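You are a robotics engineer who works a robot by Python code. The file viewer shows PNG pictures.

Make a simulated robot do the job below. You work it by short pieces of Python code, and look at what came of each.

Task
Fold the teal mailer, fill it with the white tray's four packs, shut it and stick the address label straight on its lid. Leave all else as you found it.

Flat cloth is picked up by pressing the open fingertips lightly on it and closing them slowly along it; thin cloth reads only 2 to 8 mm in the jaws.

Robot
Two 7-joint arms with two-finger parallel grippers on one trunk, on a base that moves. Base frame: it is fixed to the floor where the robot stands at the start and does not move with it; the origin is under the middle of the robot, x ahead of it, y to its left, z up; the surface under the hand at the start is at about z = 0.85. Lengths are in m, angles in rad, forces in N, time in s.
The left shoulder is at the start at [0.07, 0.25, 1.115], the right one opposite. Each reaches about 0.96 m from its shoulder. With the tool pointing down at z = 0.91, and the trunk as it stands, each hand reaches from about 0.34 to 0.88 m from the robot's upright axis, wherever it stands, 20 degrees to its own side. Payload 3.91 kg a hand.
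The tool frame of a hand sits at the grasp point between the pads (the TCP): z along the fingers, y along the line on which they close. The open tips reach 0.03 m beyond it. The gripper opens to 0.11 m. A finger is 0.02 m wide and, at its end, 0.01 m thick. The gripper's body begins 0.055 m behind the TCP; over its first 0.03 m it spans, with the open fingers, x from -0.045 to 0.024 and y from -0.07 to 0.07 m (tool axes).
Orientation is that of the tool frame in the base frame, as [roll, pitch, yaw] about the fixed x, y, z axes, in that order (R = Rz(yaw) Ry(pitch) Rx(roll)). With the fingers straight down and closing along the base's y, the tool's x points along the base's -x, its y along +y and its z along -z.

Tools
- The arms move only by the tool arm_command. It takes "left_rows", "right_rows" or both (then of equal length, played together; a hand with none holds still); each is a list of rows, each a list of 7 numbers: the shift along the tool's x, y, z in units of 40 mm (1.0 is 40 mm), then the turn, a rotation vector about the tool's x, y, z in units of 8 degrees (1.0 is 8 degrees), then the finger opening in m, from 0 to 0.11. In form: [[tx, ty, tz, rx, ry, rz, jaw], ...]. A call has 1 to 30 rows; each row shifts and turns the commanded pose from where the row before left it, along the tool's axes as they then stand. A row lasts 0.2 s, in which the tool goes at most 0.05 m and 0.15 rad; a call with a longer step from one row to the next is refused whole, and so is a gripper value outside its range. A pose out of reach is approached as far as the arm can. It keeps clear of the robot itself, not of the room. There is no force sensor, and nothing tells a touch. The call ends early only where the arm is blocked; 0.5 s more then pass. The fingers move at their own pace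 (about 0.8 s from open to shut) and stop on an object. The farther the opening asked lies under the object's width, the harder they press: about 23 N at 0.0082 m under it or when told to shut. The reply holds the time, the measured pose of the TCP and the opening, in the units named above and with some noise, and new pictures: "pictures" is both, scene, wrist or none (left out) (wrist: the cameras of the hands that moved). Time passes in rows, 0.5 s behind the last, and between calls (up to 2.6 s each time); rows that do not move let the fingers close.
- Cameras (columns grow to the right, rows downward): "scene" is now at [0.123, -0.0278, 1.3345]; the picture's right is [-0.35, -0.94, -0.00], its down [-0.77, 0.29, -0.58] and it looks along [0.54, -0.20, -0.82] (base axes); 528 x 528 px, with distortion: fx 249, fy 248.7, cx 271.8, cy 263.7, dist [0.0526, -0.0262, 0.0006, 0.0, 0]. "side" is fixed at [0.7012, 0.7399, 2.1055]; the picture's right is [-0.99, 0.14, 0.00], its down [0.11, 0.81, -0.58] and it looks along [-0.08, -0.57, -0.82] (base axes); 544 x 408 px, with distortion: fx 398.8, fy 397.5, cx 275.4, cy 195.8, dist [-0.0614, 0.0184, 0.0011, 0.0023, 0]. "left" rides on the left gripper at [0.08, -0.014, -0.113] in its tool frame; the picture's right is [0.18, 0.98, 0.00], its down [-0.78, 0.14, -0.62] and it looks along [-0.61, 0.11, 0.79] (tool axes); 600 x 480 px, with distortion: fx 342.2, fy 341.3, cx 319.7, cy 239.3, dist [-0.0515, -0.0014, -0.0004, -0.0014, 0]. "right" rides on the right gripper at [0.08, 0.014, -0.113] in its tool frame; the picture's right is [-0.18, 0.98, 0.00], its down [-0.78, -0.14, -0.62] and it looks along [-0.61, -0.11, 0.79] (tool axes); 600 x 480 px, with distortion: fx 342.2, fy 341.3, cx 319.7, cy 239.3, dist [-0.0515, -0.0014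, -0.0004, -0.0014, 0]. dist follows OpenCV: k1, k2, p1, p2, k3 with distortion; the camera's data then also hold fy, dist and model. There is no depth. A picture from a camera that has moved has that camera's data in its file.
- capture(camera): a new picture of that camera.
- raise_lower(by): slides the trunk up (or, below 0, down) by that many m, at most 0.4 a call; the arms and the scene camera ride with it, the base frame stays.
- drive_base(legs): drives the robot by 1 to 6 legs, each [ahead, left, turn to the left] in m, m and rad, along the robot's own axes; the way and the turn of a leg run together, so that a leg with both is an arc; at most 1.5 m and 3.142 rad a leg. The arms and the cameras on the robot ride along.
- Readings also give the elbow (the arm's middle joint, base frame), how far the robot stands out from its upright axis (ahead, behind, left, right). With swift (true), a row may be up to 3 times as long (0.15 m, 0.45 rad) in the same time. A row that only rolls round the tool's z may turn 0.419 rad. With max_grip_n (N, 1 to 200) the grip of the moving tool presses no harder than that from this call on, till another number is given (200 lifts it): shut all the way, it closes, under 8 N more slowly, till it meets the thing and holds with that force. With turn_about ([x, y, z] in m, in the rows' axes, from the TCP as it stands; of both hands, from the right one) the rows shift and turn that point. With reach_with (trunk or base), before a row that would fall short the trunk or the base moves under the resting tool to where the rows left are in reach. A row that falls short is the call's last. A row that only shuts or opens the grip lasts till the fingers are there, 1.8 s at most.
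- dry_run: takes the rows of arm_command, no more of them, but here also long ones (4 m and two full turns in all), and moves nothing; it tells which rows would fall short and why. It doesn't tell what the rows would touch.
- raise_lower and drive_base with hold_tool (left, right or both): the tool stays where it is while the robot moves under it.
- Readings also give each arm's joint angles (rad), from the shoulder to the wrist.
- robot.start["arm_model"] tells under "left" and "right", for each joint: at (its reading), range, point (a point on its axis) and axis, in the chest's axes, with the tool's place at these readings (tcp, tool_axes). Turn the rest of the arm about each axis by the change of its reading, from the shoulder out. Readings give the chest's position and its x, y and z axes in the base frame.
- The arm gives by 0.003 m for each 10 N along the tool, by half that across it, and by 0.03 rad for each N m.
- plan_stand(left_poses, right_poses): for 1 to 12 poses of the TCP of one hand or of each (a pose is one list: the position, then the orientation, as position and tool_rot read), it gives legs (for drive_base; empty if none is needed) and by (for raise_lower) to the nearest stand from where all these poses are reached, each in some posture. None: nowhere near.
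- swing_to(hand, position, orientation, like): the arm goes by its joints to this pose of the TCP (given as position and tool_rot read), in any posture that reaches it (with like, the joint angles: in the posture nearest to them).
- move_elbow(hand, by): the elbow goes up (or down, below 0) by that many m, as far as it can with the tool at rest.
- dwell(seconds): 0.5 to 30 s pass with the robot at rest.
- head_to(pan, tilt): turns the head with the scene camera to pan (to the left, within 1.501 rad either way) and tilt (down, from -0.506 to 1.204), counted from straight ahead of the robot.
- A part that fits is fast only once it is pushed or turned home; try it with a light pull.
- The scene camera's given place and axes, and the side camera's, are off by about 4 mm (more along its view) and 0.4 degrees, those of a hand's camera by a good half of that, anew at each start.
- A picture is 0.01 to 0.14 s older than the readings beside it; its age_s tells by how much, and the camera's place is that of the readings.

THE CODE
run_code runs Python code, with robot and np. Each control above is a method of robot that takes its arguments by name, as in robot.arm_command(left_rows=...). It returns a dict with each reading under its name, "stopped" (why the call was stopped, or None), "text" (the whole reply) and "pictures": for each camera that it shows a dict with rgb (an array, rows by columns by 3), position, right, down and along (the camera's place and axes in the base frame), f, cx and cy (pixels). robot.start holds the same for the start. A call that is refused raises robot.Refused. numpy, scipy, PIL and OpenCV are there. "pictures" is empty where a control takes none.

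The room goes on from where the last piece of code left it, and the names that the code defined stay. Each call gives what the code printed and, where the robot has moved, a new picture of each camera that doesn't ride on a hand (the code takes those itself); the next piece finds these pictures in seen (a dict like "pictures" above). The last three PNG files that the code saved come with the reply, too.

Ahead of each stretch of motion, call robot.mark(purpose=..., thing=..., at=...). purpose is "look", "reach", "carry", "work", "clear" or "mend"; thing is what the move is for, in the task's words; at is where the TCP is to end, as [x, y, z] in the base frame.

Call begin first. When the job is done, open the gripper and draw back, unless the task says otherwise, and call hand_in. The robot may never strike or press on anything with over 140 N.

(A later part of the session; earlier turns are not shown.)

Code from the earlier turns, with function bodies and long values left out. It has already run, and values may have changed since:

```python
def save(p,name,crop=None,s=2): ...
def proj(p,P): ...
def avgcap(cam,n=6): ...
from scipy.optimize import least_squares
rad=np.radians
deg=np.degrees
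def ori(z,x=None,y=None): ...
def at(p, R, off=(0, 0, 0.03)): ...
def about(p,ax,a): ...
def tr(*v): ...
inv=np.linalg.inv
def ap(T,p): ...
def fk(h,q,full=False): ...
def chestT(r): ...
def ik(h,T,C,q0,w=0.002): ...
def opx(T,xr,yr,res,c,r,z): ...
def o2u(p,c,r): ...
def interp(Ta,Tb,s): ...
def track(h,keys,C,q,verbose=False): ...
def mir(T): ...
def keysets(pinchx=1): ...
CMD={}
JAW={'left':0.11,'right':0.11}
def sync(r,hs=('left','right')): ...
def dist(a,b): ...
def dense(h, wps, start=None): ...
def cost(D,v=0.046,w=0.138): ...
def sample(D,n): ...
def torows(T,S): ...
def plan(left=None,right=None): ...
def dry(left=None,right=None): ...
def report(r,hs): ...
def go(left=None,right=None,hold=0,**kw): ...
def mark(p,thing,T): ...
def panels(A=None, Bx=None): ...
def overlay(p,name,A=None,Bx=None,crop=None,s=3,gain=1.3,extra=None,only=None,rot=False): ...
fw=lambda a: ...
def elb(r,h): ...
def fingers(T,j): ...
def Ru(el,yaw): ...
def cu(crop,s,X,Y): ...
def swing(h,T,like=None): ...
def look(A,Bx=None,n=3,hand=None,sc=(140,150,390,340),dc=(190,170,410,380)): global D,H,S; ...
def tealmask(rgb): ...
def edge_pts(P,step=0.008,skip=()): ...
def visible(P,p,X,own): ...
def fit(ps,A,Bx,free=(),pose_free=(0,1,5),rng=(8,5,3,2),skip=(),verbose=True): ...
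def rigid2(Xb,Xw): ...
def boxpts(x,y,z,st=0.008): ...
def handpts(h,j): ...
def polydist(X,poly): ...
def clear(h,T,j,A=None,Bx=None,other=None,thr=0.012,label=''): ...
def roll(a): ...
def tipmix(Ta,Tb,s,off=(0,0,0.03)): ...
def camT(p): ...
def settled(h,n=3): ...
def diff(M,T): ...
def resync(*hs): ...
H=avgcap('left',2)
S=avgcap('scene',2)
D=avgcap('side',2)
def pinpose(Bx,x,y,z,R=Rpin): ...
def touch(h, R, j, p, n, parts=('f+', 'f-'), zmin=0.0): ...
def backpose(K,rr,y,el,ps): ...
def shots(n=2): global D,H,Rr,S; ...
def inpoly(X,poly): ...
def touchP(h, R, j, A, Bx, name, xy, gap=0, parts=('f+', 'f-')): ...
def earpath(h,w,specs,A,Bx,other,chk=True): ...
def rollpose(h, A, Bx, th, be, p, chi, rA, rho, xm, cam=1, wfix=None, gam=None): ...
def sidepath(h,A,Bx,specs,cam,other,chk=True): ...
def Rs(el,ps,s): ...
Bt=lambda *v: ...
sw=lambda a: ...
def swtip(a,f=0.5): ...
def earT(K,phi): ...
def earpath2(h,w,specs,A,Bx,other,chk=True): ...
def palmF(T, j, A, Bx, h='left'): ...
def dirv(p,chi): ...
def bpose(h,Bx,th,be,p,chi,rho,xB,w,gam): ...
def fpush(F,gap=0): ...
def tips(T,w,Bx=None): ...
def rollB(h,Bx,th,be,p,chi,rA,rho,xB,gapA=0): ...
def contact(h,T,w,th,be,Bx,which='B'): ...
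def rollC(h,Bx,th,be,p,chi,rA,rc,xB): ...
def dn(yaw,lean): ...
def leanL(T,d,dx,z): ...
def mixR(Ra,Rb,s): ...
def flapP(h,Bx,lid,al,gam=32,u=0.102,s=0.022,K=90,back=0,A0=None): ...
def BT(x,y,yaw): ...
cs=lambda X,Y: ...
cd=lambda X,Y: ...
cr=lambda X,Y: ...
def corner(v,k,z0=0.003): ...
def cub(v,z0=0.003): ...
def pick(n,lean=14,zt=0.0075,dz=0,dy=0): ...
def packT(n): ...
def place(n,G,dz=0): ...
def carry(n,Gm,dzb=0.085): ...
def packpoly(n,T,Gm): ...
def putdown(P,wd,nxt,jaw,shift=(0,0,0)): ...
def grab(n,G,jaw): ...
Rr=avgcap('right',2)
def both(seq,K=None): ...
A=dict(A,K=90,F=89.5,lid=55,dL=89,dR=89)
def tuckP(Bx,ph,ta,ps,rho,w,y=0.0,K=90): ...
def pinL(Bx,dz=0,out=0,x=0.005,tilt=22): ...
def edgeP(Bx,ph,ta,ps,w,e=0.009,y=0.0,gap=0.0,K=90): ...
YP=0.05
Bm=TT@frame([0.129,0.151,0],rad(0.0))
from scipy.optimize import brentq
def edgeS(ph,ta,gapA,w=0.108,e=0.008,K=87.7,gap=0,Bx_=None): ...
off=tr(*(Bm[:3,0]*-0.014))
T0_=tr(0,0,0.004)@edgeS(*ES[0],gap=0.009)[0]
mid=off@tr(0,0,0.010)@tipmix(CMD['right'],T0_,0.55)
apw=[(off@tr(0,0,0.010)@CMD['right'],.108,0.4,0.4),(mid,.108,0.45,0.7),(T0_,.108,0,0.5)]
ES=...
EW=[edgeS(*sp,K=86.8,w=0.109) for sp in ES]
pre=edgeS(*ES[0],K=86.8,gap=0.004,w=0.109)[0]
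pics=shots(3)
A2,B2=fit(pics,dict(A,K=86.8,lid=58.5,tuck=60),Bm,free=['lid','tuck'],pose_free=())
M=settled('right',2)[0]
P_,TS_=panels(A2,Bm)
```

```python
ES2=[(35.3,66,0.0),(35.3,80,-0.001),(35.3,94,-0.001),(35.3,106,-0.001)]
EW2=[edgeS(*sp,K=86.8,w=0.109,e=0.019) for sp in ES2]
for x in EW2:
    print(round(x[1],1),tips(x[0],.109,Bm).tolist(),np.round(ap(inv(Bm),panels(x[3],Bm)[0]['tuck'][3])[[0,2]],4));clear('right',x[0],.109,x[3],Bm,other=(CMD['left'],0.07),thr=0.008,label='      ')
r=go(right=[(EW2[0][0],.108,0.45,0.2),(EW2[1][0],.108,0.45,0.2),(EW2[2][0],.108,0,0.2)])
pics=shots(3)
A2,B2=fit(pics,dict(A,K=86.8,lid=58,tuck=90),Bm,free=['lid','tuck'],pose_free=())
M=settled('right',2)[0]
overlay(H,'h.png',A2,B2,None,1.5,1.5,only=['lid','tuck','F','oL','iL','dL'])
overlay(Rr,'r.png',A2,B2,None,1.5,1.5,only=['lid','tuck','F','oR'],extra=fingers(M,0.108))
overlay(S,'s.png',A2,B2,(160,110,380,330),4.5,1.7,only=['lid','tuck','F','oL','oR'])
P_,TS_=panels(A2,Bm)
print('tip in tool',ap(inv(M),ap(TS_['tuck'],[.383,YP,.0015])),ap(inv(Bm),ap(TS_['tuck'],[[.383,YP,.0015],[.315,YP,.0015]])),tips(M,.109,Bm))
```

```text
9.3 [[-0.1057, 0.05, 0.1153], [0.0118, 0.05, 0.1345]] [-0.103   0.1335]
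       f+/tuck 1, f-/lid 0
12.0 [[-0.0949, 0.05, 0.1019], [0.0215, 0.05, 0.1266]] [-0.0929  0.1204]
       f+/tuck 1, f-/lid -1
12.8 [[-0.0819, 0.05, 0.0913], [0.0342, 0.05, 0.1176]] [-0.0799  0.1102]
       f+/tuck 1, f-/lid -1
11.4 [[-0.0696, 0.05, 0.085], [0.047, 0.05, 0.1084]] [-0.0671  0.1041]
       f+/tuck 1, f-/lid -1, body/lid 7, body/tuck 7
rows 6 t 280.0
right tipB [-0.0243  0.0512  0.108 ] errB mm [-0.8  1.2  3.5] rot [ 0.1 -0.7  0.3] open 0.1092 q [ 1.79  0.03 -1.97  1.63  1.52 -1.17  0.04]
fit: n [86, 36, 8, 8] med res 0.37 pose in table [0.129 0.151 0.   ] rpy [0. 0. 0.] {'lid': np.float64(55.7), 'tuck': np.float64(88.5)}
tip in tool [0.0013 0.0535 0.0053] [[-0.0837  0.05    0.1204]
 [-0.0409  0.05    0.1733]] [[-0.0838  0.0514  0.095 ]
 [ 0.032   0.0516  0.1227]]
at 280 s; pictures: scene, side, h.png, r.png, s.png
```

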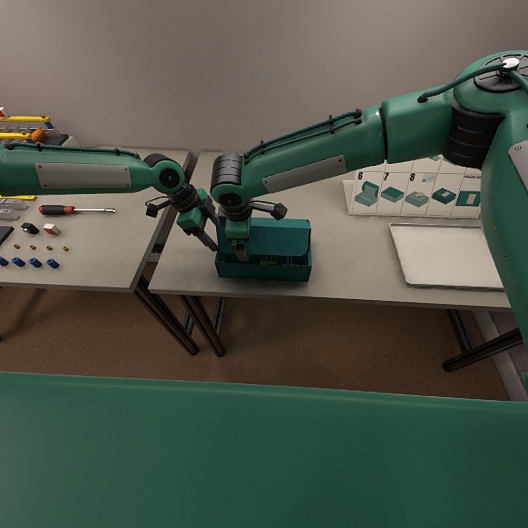

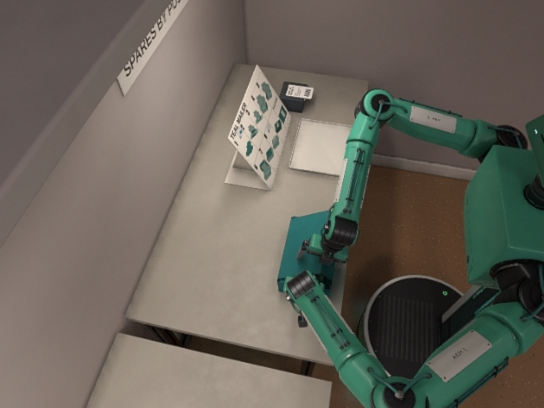

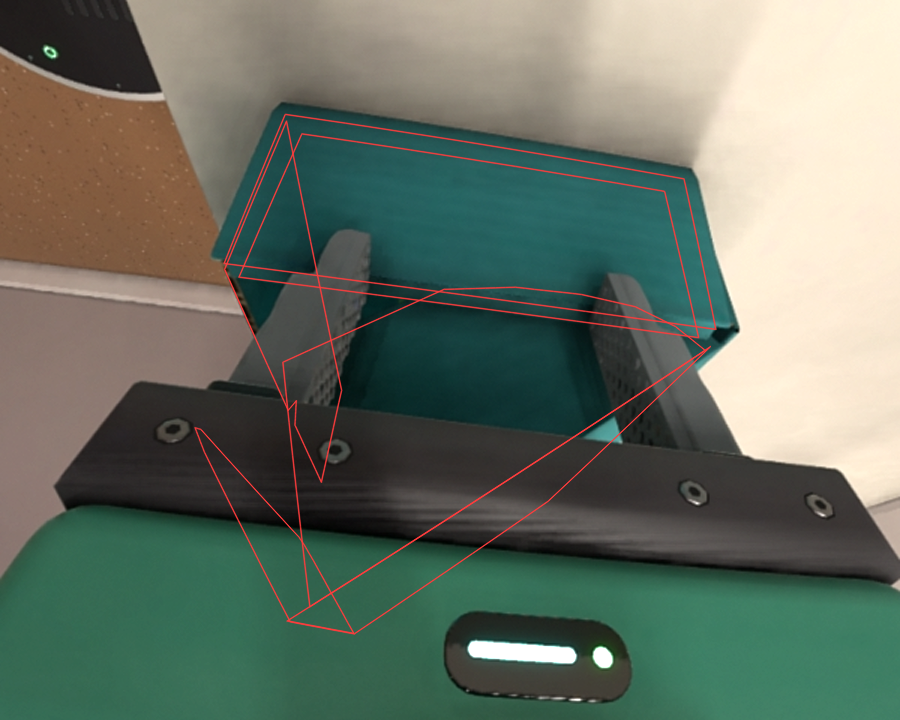

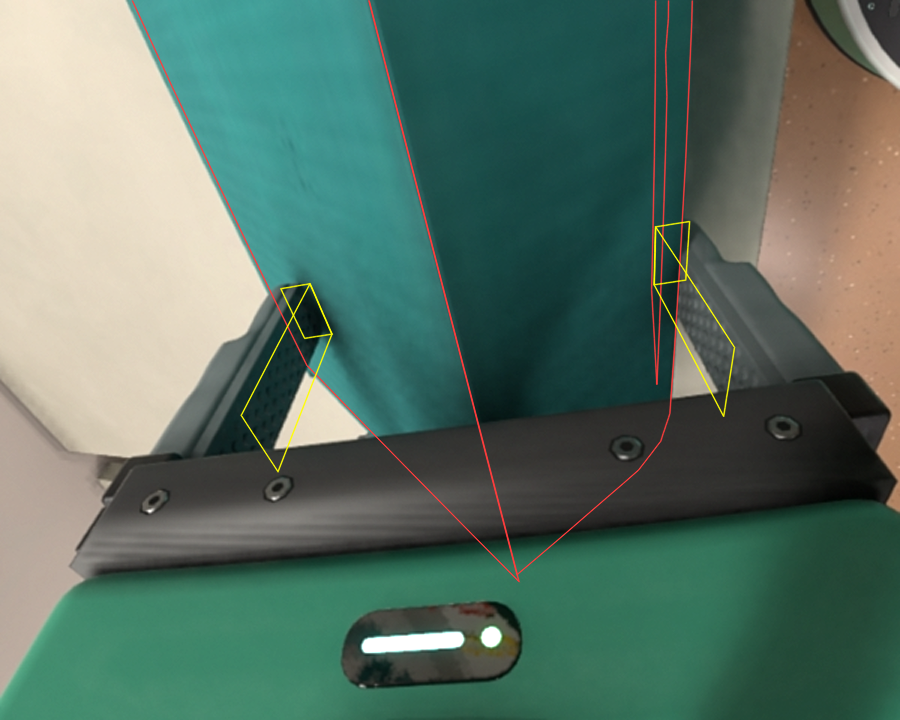

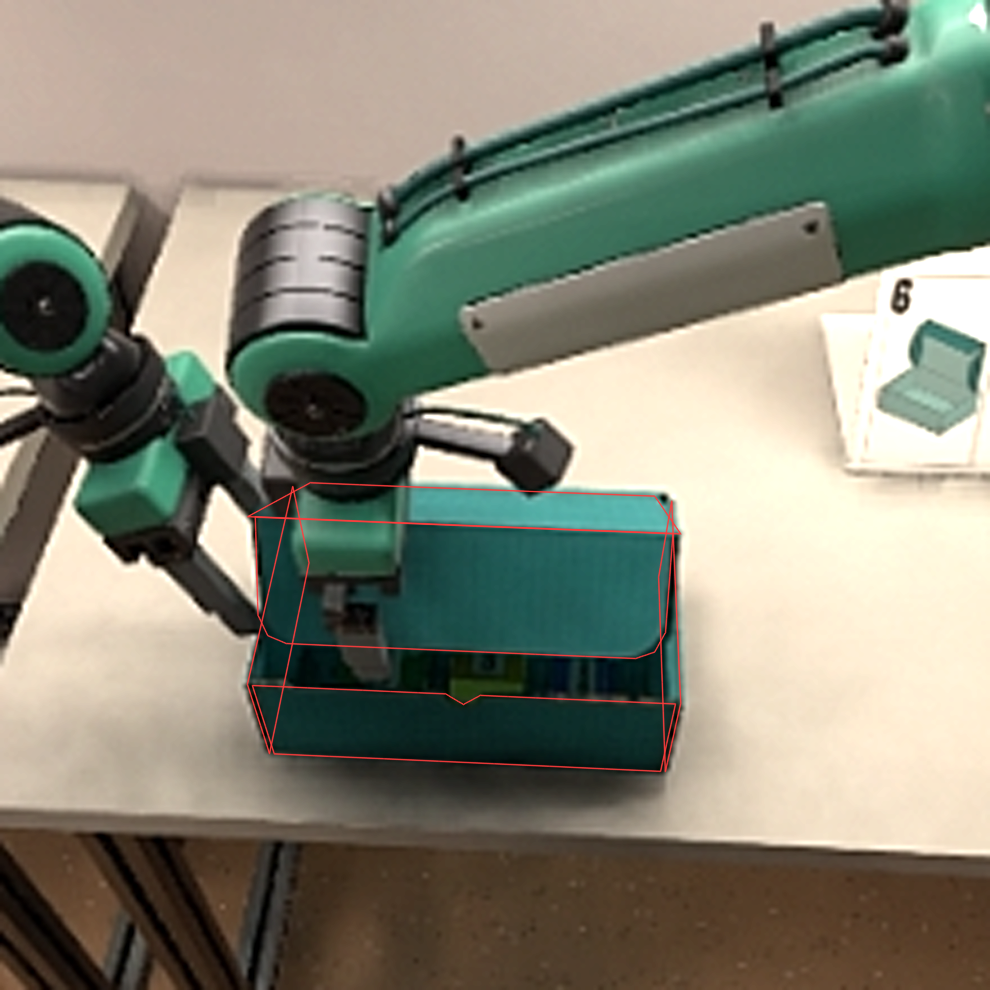

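```python
def insP(bx,bz,ph,gapA,w=0.109,K=86.8):
    TS=panels(dict(A,K=K,lid=180-K-ph),Bm)[1]
    def f(ps):
        R=Bm[:3,:3]@ori([np.sin(rad(ps)),0,-np.cos(rad(ps))],x=[0,-1,0])
        T=at(ap(Bm,[bx,YP,bz]),R,(0,w/2,.03))
        LA=ap(inv(TS['lid'])@T,handpts('right',w)['f-']);return T,-LA[:,2].max()
    ps=brentq(lambda p:f(p)[1]-gapA,-20,40,xtol=0.03);return f(ps)[0],ps
IW=[insP(-0.073,0.090,35,-0.005),insP(-0.0715,0.084,30,-0.008),insP(-0.0715,0.082,24,-0.008)]
print([round(x[1],1) for x in IW])
mark('work','teal mailer: tuck the flap in behind the front wall',IW[-1][0])
r=go(right=[(IW[0][0],.108,0.45,0.12),(IW[1][0],.108,0.45,0.1),(IW[2][0],.108,0,0.1)])
pics=shots(3)
A2,B2=fit(pics,dict(A,K=86.8,lid=66,tuck=104),Bm,free=['lid','tuck'],pose_free=())
M=settled('right',2)[0]
overlay(H,'h.png',A2,B2,None,1.5,1.5,only=['lid','tuck','F','oL','iL'])
overlay(Rr,'r.png',None,B2,None,1.5,1.8)
overlay(S,'s.png',None,B2,(160,110,380,330),4.5,1.9)
P_,TS_=panels(A2,Bm)
print('tip in tool',ap(inv(M),ap(TS_['tuck'],[.383,YP,.0015])),ap(inv(Bm),ap(TS_['tuck'],[[.383,YP,.0015],[.315,YP,.0015]])),tips(M,.109,Bm))
```

```text
[9.3, 6.8, 4.5]
rows 8 t 281.9
right tipB [-0.0176  0.0493  0.0922] errB mm [-1.4 -0.8  5.8] rot [ 0.2 -1.8  0. ] open 0.1081 q [ 1.73  0.03 -1.96  1.52  1.64 -1.19 -0.1 ]
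fit: n [83, 39, 6, 28] med res 0.75 pose in table [0.129 0.151 0.   ] rpy [0. 0. 0.] {'lid': np.float64(69.3), 'tuck': np.float64(98.0)}
tip in tool [0.0006 0.0634 0.039 ] [[-0.0788  0.05    0.0754]
 [-0.0602  0.05    0.1408]] [[-0.0758  0.0506  0.0848]
 [ 0.0425  0.0507  0.0974]]
at 282 s; pictures: scene, side, h.png, r.png, s.png
```

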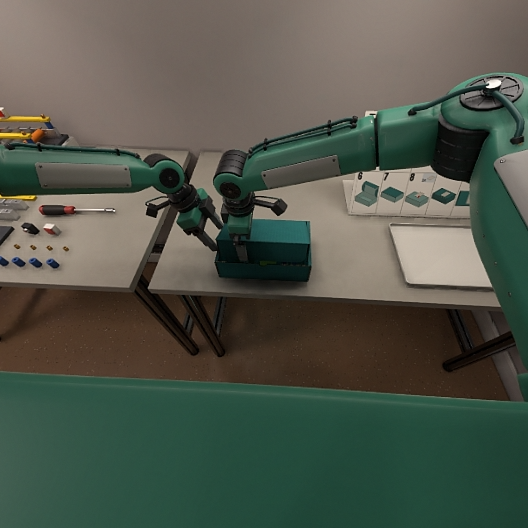

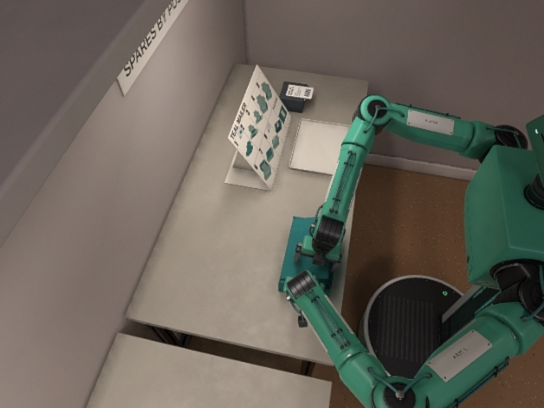

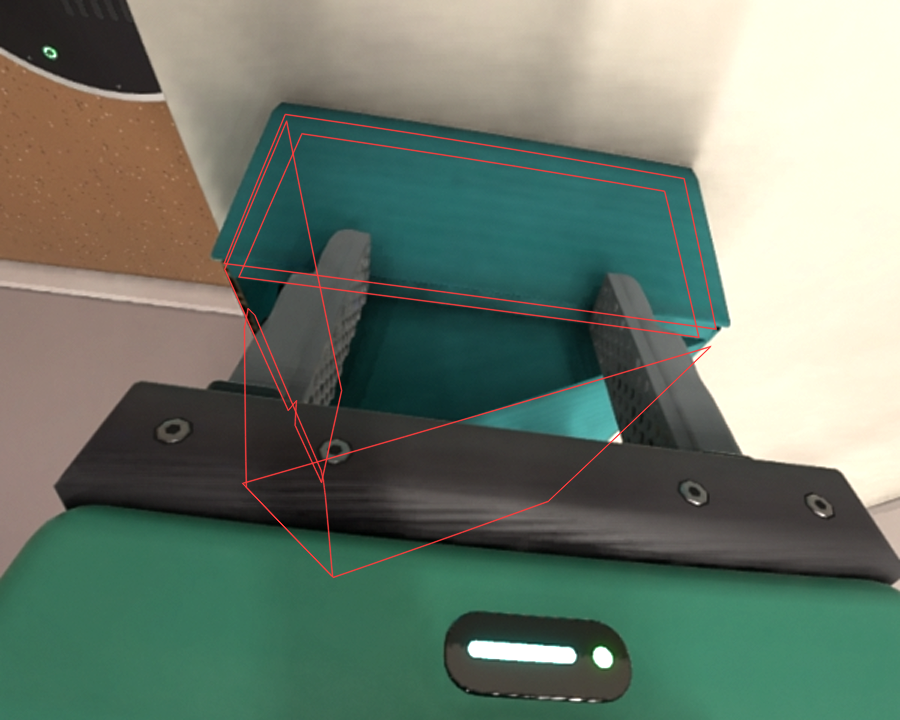

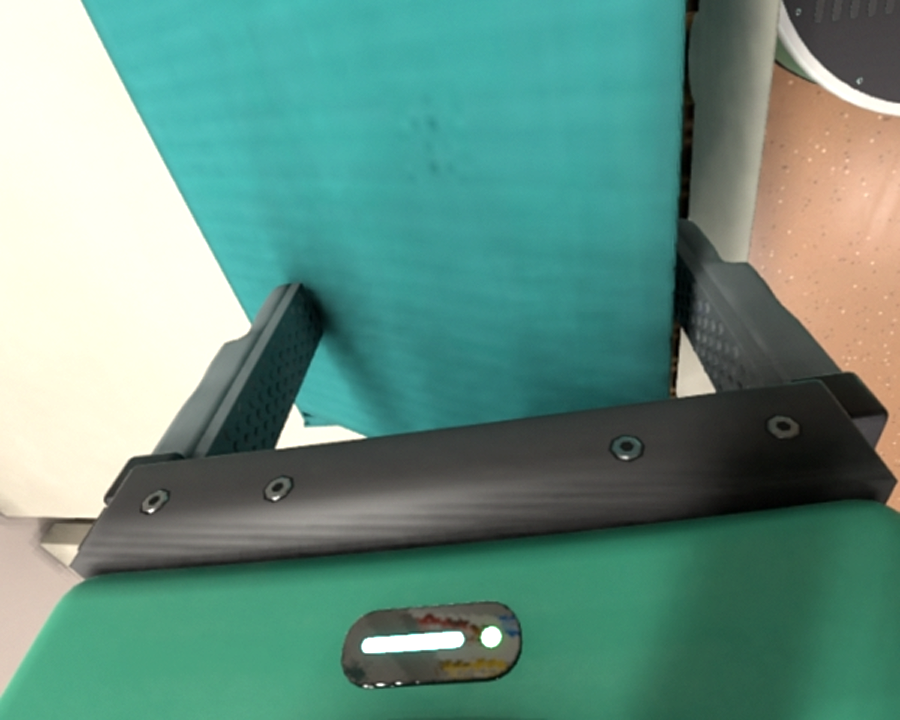

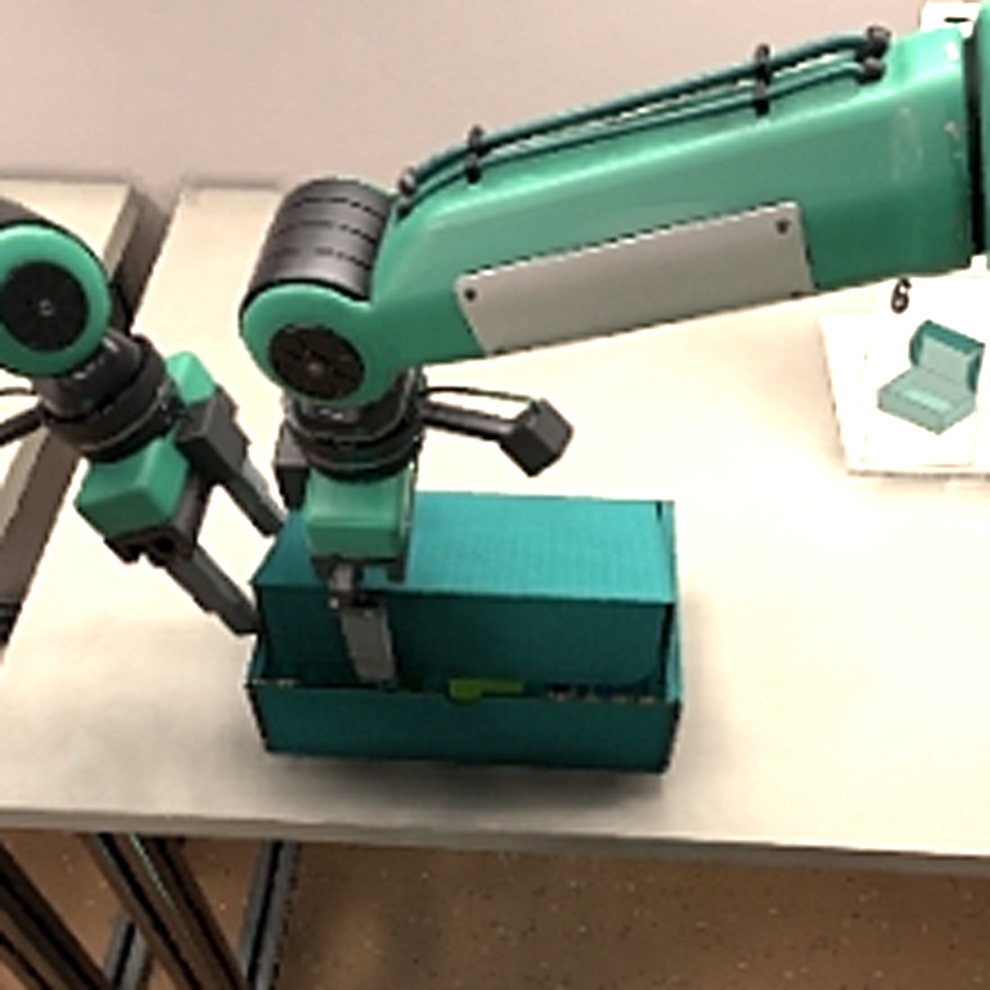

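```python
S4=avgcap('scene',6)
A2,B2=fit([S4]+pics[1:],dict(A,K=89.5,lid=65,tuck=106),Bm,free=['lid','tuck','K'],pose_free=(),rng=(4,3,2))
overlay(S4,'s.png',A2,B2,(205,210,325,290),9,2.0,only=['lid','tuck','F'])
overlay(S4,'s2.png',None,B2,(205,210,325,290),9,2.4)
overlay(Rr,'r.png',A2,B2,None,1.5,1.8,only=['lid','tuck','F'])
P_,TS_=panels(A2,Bm)
print('tip in tool',ap(inv(M),ap(TS_['tuck'],[.383,YP,.0015])),ap(inv(Bm),ap(TS_['tuck'],[[.383,YP,.0015],[.315,YP,.0015]])))
```

```text
fit: n [82, 41, 6, 0] med res 0.61 pose in table [0.129 0.151 0.   ] rpy [0. 0. 0.] {'lid': np.float64(52.7), 'tuck': np.float64(109.8), 'K': np.float64(99.8)}
tip in tool [0.0006 0.0659 0.0326] [[-0.0819  0.05    0.0815]
 [-0.0728  0.05    0.1489]]
at 282 s; pictures: s.png, s2.png, r.png
```

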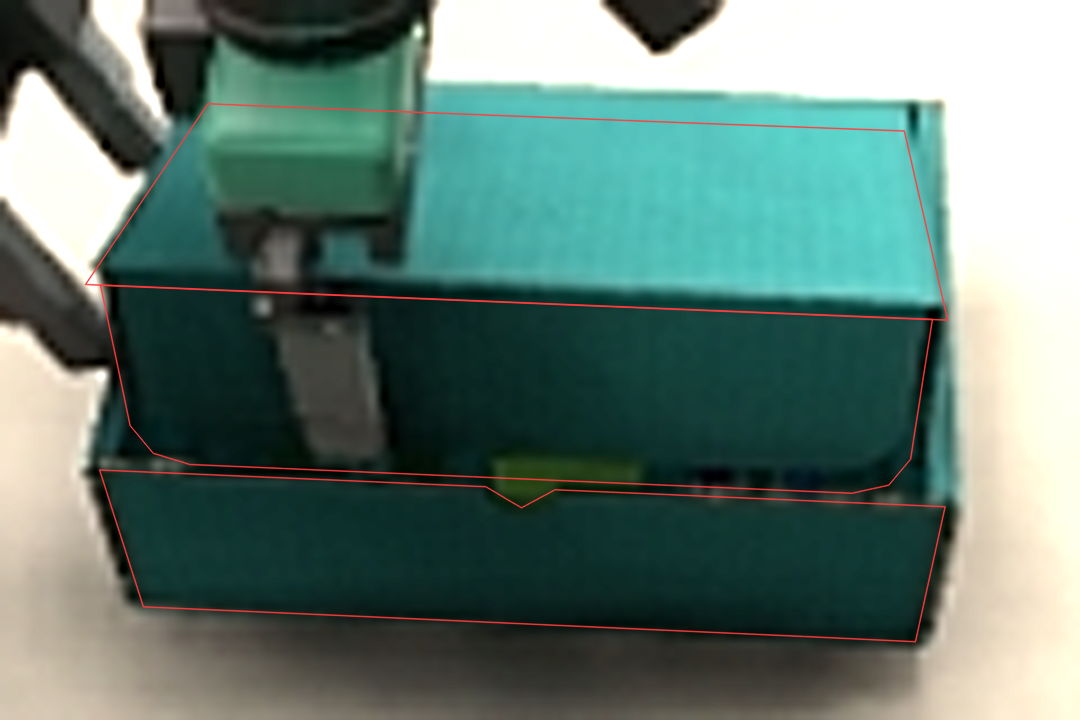

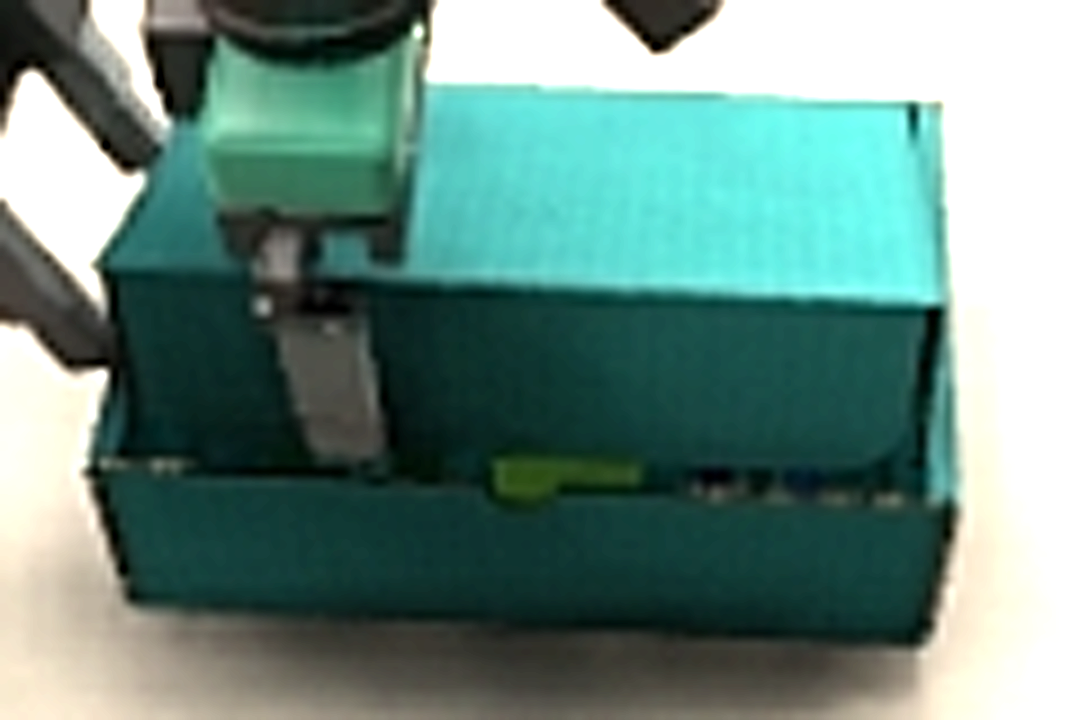

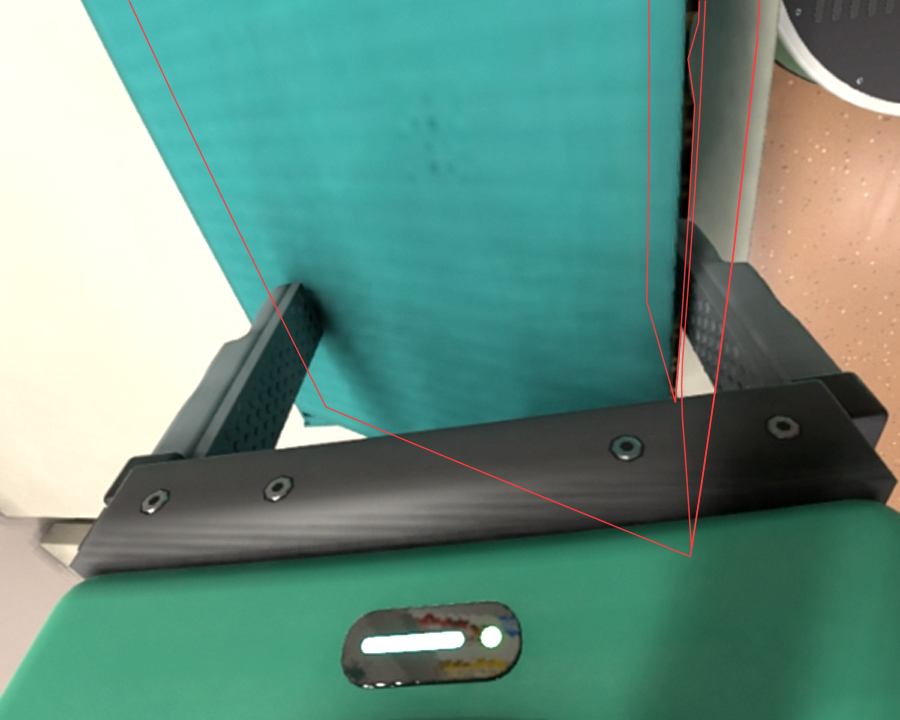

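```python
c9=lambda X,Y:cu((205,210),9,X,Y)
def f(v):
    TS=panels(dict(A,K=89.5,lid=v[0],tuck=v[1]),Bm)[1];W=TS['tuck']
    a=proj(S4,ap(W,[[.315,-.114,0],[.315,.114,0]]));e=proj(S4,ap(W,[.383,-.035,0]))
    return [a[0,1]-c9(945,305)[1],a[1,1]-c9(100,268)[1],e[1]-c9(640,464)[1]]
s=least_squares(f,[64,106]);print(s.x,s.fun)
A2=dict(A,K=89.5,lid=s.x[0],tuck=s.x[1]);P_,TS_=panels(A2,Bm)
print(ap(inv(Bm),ap(TS_['tuck'],[[.383,YP,0],[.315,YP,.0015]])))
overlay(Rr,'r.png',A2,Bm,None,1.5,1.8,only=['lid','tuck','F'])
overlay(H,'h.png',A2,Bm,None,1.5,1.8,only=['lid','tuck','F'])
```

```text
[ 65.276  108.5378] [-0.1122  0.1123  0.    ]
[[-0.0716  0.05    0.0769]
 [-0.0622  0.05    0.1443]]
at 282 s; pictures: r.png, h.png
```

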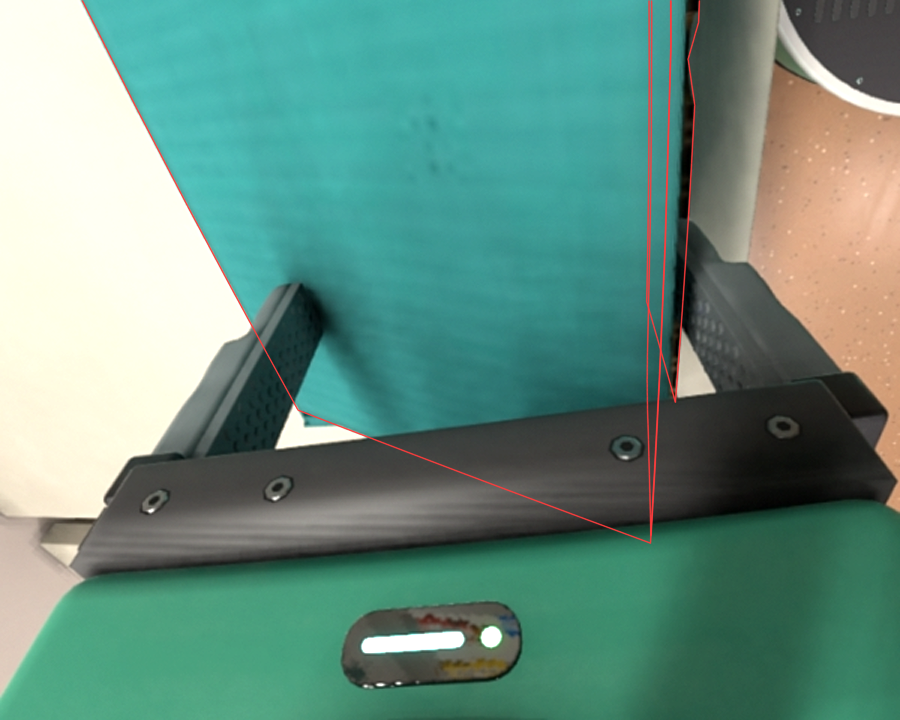

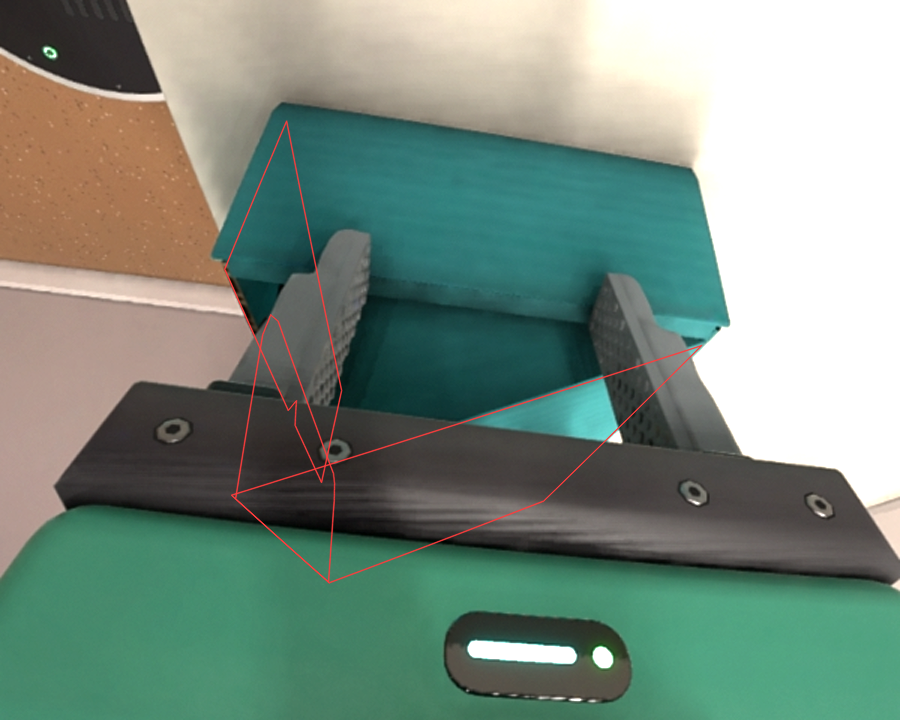

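```python
def vP(bx,bz,w,ps=0):
    R=Bm[:3,:3]@ori([np.sin(rad(ps)),0,-np.cos(rad(ps))],x=[0,-1,0]);return at(ap(Bm,[bx,YP,bz]),R,(0,w/2,.03))
W1,ps=insP(-0.0735,0.082,16,-0.007,K=89.5);print(ps)
W2=vP(-0.086,0.083,0.085,0);W3=vP(-0.093,0.0705,0.04,0)
mark('work','teal mailer: press the lid shut',W3)
r=go(right=[(W1,.108,0.2,0.1),(W2,.085,0.4,0.2),(W3,.04,0,0.2)],hold=1)
pics=shots(3)
M=settled('right',2)[0];print(tips(M,.04,Bm))
overlay(H,'h.png',None,Bm,None,1.5,1.8)
overlay(Rr,'r.png',None,Bm,None,1.5,1.8)
overlay(S,'s.png',None,Bm,(185,190,335,300),7,1.9)
```

```text
1.0591101396668066
STOPPED time: 283.6
left_position: [0.5497, 0.2854, 0.9531]
left_tool_rot: [3.133, 0.399, 1.184]
left_opening: 0.0706
left_joint angles: [1.714, 0.81, -2.037, 1.777, 1.901, -0.895, -0.824]
left_elbow: [0.4575, 0.6809, 1.2641]
right_position: [0.4972, 0.2088, 0.9774]
right_tool_rot: [-3.012, 0.004, -1.934]
right_opening: 0.0794
right_joint angles: [1.738, 0.038, -1.941, 1.55, 1.616, -1.197, -0.059]
right_elbow: [0.2921, -0.0847, 1.2955]
right joints allow a turn about the tool's z of: [3.142, -2.793]
trunk travel left (down, up): [-0.669, 0.271]
robot x, y, heading: [-0.0594, 0.3065, -0.351]
stands out: [0.641, 0.29, 0.613, 0.317]
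chest position: [-0.0552, 0.3074, 1.2336]
chest axes: [[0.9395, -0.3426, -0.0028], [0.3426, 0.9395, -0.0013], [0.0031, 0.0003, 1.0]]
head pan, tilt: [0.051, 0.951]
stopped in row 7 (left hand): the arm was blocked; the commanded pose is now the measured one
right tipB [-0.02    0.0506  0.0977] errB mm [49.1  0.5 26.9] rot [ 0.2 -7.4 -0.6] open 0.0794 q [ 1.74  0.04 -1.94  1.55  1.62 -1.2  -0.06]
Traceback (most recent call last):
  File "code129", line 6, in <module>
    r=go(right=[(W1,.108,0.2,0.1),(W2,.085,0.4,0.2),(W3,.04,0,0.2)],hold=1)
  File "code8", line 62, in go
    print('STOPPED',r['text']);report(r,S);sync(r,S);raise RuntimeError('stopped')
                                                     ^^^^^^^^^^^^^^^^^^^^^^^^^^^^^
RuntimeError: stopped
at 284 s; pictures: scene, side
```

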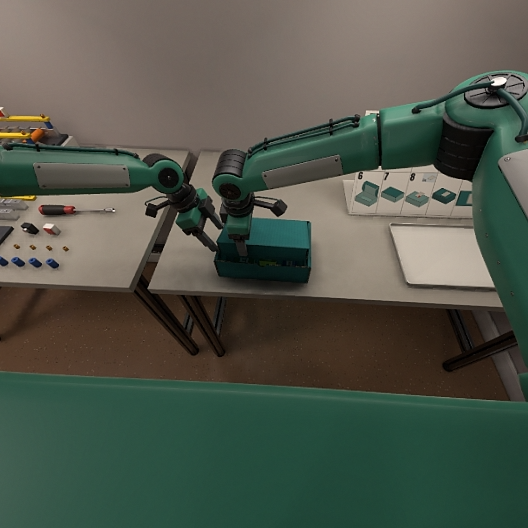

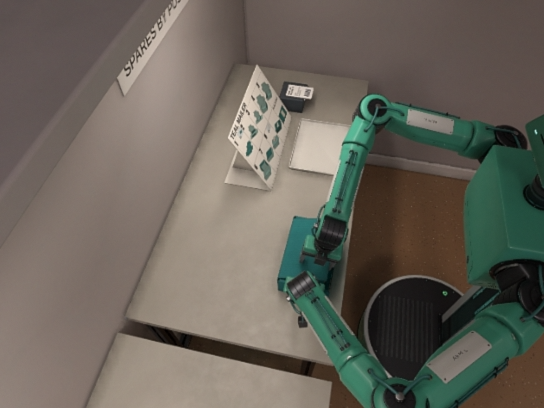

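```python
pics=shots(4)
M=settled('right',2)[0];print(tips(M,.0794,Bm),JAW,tips(CMD['right'],.0794,Bm),tips(CMD['left'],.07,Bm),tips(settled('left',2)[0],.07,Bm))
overlay(H,'h.png',A2,Bm,None,1.5,1.8,only=['lid','tuck','F','oL'])
overlay(Rr,'r.png',A2,Bm,None,1.5,1.8,only=['lid','tuck','F'])
overlay(S,'s.png',None,Bm,(205,210,325,290),9,2.4)
```

```text
[[-0.0653  0.0528  0.0922]
 [ 0.0234  0.0518  0.1034]] {'left': np.float64(0.07), 'right': np.float64(0.04)} [[-0.0644  0.0511  0.0919]
 [ 0.0243  0.0501  0.1034]] [[ 0.0369  0.1283  0.0656]
 [-0.0431  0.1303  0.0656]] [[ 0.0365  0.1285  0.0759]
 [-0.0435  0.1308  0.0751]]
at 288 s; pictures: h.png, r.png, s.png
```

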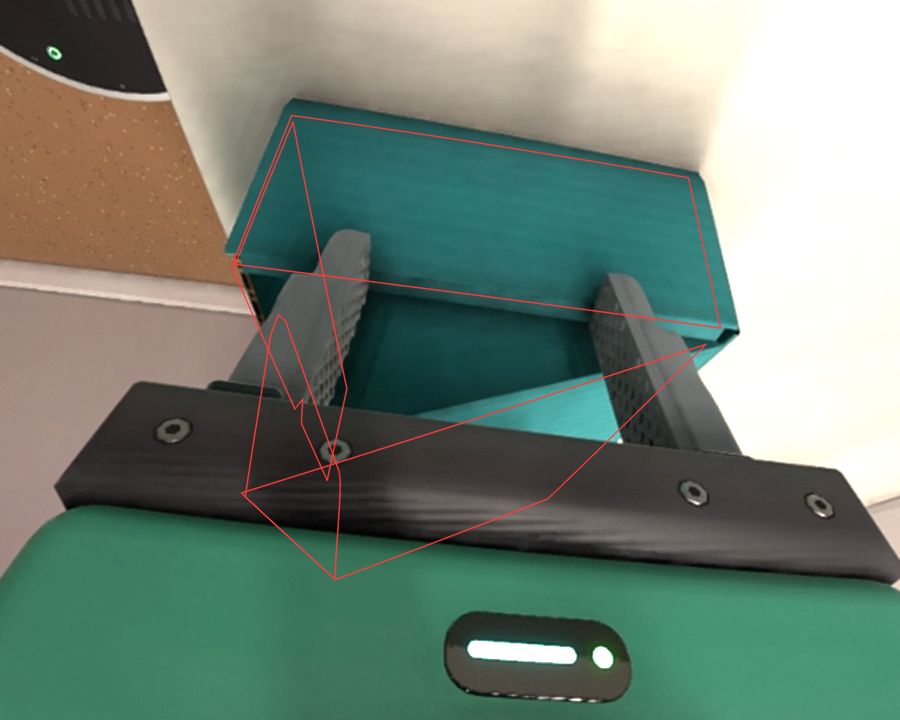

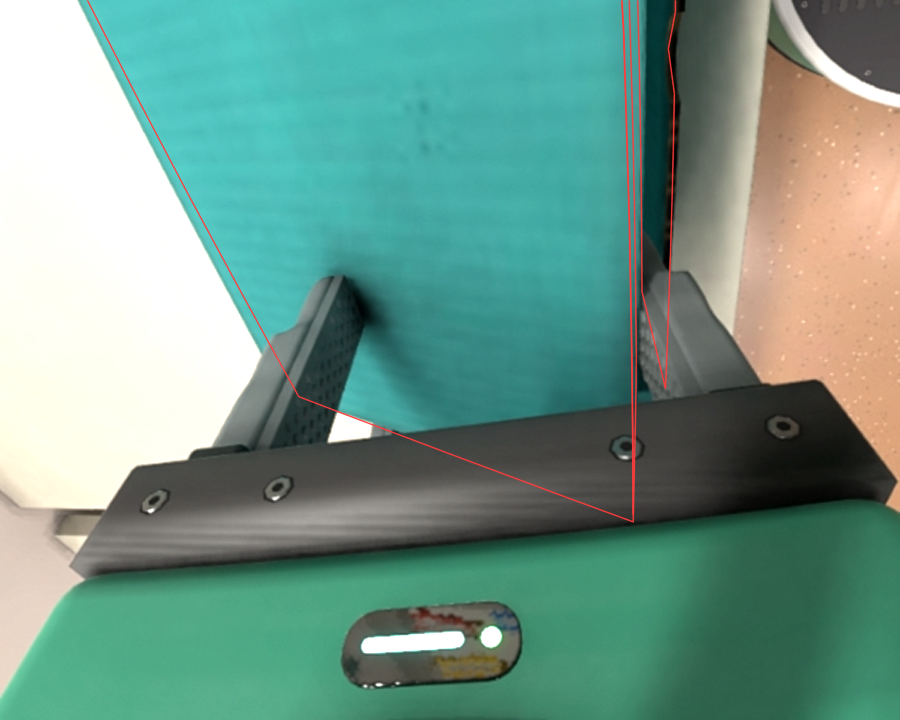

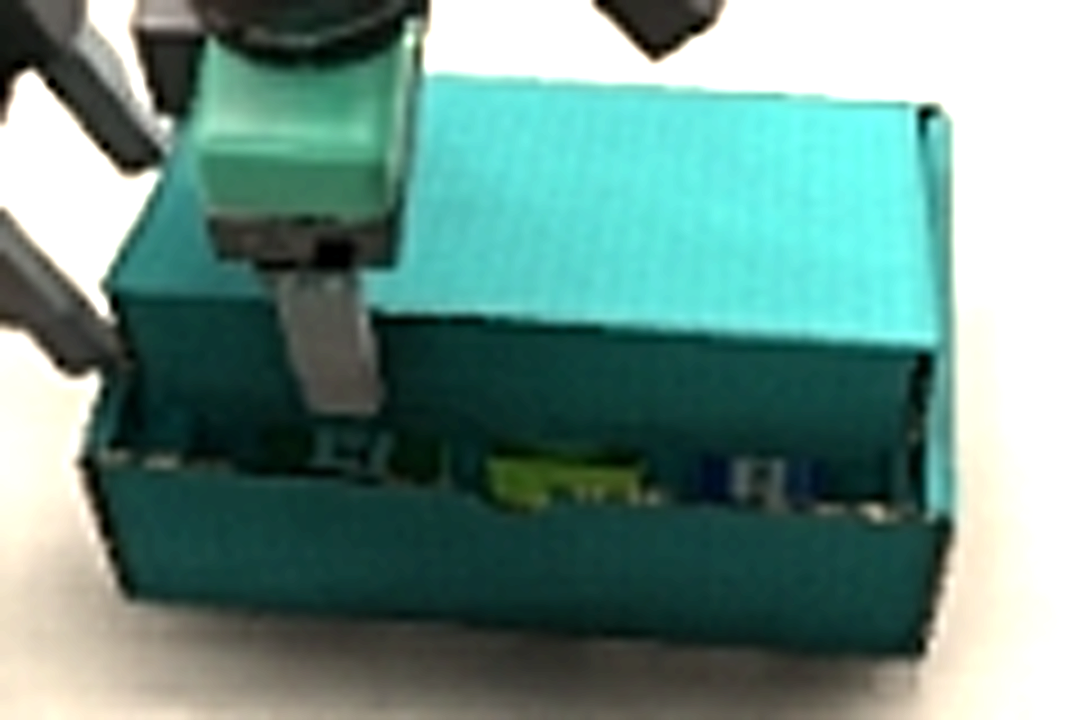

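```python
import inspect
ps=shots(4)
print(type(ps), len(ps))
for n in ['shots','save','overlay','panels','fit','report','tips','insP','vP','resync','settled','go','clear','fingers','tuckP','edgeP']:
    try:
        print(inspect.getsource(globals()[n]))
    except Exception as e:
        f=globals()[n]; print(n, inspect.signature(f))
```

```text
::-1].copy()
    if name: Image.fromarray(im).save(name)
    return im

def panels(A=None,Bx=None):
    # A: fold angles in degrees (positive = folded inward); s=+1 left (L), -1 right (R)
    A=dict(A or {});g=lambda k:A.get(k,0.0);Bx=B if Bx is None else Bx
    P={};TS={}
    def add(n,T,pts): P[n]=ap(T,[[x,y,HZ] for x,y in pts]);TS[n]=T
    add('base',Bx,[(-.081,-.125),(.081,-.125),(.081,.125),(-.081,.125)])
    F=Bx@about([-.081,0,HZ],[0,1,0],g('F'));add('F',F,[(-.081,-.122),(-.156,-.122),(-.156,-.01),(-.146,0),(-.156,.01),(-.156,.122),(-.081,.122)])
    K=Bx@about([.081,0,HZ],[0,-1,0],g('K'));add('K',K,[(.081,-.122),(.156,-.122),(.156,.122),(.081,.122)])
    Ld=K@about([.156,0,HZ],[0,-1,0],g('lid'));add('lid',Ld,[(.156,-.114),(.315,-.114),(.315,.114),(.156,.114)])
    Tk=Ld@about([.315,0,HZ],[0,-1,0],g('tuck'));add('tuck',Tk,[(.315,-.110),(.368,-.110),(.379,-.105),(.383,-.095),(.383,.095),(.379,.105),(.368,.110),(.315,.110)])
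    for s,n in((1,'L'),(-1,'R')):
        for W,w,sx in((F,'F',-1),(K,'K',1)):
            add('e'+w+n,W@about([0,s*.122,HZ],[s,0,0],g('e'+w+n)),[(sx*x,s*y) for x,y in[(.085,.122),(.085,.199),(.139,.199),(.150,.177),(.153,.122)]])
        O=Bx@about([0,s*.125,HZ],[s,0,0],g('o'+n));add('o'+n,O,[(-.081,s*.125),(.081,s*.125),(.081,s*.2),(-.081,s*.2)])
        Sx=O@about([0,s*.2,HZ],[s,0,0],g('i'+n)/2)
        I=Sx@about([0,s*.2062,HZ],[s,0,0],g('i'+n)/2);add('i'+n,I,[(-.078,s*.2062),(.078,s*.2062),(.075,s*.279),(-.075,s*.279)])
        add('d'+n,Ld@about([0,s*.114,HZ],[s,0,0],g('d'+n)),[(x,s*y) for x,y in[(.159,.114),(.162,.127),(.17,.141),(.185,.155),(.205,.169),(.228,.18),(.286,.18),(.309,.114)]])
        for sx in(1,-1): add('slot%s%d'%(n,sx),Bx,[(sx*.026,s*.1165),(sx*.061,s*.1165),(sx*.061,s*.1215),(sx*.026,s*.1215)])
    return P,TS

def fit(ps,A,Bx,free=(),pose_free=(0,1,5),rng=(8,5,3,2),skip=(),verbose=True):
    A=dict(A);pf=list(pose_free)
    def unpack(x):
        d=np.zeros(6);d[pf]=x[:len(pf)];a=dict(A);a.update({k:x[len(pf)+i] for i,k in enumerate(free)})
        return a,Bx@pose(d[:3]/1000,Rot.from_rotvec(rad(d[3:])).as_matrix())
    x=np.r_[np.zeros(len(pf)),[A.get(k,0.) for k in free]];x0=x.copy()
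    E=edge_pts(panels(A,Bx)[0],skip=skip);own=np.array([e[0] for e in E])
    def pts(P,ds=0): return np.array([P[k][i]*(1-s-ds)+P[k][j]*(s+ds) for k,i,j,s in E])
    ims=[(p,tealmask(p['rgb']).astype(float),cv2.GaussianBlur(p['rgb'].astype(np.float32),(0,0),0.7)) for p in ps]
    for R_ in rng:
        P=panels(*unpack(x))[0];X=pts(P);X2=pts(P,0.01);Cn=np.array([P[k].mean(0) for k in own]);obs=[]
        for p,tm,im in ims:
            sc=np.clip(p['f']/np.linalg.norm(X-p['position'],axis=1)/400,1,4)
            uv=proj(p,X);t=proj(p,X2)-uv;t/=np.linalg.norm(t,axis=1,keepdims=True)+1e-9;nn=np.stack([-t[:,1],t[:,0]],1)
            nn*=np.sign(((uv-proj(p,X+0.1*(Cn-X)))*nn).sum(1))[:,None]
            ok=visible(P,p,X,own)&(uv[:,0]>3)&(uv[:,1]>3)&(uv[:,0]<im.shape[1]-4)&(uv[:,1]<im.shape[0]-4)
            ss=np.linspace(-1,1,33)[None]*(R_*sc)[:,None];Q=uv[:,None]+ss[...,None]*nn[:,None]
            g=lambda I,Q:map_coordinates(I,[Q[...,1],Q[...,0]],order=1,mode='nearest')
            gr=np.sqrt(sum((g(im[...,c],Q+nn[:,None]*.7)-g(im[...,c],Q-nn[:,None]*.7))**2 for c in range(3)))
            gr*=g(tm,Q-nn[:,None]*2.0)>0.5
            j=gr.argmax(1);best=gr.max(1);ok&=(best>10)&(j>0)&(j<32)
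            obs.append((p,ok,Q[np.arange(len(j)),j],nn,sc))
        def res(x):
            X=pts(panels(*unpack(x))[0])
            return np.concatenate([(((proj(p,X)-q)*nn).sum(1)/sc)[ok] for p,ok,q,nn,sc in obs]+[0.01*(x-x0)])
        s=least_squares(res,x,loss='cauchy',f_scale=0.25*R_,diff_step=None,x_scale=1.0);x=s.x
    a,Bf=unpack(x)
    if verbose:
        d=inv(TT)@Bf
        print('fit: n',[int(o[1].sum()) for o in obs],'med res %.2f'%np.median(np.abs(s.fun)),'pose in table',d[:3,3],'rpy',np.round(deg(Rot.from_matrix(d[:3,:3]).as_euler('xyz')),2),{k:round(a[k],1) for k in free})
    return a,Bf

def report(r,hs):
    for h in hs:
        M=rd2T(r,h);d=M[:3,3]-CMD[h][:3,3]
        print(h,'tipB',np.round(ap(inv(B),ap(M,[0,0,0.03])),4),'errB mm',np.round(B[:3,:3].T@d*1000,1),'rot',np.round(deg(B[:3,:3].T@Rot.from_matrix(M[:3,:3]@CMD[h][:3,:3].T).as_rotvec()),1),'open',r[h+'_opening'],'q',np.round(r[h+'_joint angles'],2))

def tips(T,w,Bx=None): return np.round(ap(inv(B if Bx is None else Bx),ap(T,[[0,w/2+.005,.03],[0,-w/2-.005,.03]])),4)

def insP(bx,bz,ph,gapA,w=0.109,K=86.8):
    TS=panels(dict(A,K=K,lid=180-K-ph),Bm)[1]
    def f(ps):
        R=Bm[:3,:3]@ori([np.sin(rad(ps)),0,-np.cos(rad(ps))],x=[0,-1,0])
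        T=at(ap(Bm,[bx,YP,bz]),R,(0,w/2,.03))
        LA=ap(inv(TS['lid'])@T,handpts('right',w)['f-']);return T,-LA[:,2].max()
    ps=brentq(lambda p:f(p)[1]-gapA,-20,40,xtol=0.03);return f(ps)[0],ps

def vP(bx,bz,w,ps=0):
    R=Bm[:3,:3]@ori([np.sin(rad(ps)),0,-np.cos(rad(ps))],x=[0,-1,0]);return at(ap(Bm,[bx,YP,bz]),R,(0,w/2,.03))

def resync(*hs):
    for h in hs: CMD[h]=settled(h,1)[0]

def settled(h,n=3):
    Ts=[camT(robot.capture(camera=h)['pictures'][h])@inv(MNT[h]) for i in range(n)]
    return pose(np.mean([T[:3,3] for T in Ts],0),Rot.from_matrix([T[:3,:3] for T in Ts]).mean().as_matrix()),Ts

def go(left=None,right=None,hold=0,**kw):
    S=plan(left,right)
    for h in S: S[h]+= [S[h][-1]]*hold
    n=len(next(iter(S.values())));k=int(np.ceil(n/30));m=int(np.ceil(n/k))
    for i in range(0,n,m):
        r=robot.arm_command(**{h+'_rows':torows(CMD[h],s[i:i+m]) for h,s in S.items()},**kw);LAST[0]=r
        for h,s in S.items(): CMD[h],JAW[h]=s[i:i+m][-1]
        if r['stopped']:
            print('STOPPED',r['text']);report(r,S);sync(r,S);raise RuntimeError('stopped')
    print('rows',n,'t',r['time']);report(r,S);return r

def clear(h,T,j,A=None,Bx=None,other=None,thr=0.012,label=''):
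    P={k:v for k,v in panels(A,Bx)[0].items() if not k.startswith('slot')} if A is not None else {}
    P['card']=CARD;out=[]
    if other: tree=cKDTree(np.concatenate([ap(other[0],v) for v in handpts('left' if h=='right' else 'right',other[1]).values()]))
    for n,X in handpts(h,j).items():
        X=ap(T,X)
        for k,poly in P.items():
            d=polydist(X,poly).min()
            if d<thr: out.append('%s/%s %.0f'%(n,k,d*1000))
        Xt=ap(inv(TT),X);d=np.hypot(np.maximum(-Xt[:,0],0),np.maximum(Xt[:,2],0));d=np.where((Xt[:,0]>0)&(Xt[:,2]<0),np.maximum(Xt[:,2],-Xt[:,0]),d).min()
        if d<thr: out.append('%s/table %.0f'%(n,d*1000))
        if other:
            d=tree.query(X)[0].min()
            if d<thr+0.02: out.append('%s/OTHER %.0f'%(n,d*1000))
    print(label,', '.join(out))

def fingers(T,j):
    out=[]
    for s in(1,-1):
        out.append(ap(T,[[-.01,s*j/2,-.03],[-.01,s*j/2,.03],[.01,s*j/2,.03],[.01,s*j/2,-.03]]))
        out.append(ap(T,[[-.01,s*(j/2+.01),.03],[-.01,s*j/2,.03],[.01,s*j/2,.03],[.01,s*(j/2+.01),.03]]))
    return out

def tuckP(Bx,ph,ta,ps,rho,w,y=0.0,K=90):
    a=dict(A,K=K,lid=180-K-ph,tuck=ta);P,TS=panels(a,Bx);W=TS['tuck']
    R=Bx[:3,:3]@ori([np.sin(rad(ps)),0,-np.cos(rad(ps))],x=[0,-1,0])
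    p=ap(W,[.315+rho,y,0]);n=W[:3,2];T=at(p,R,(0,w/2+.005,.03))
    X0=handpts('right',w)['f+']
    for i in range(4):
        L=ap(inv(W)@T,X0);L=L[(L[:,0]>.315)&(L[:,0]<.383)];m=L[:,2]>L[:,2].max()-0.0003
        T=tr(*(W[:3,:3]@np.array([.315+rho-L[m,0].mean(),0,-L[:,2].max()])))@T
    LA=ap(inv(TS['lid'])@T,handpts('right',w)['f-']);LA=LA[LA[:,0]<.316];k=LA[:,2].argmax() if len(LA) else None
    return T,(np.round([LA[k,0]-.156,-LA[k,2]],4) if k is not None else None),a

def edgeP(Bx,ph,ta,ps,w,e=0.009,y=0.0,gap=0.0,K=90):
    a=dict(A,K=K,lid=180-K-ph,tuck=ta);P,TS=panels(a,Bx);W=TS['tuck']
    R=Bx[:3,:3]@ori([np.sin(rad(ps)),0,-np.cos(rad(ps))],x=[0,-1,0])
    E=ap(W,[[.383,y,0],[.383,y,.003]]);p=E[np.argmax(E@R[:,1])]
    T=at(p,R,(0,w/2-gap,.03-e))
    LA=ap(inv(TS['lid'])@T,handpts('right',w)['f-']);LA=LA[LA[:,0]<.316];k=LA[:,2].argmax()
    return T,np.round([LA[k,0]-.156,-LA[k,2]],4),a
at 291 s; pictures: none, as the robot has not moved
```

```python
print(A)
save(S,'a.png',None,2); save(D,'b.png',None,2); save(Rr,'c.png',None,2)
```

```text
{'F': 89.5, 'K': 90, 'lid': 55, 'dR': 89, 'eKL': 90, 'eKR': 90, 'eFR': 90, 'oR': 90, 'iR': 180, 'eFL': 90, 'oL': 90, 'iL': 180, 'dL': 89, 'tuck': np.float64(0.0464492627003798)}
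at 291 s; pictures: a.png, b.png, c.png
```

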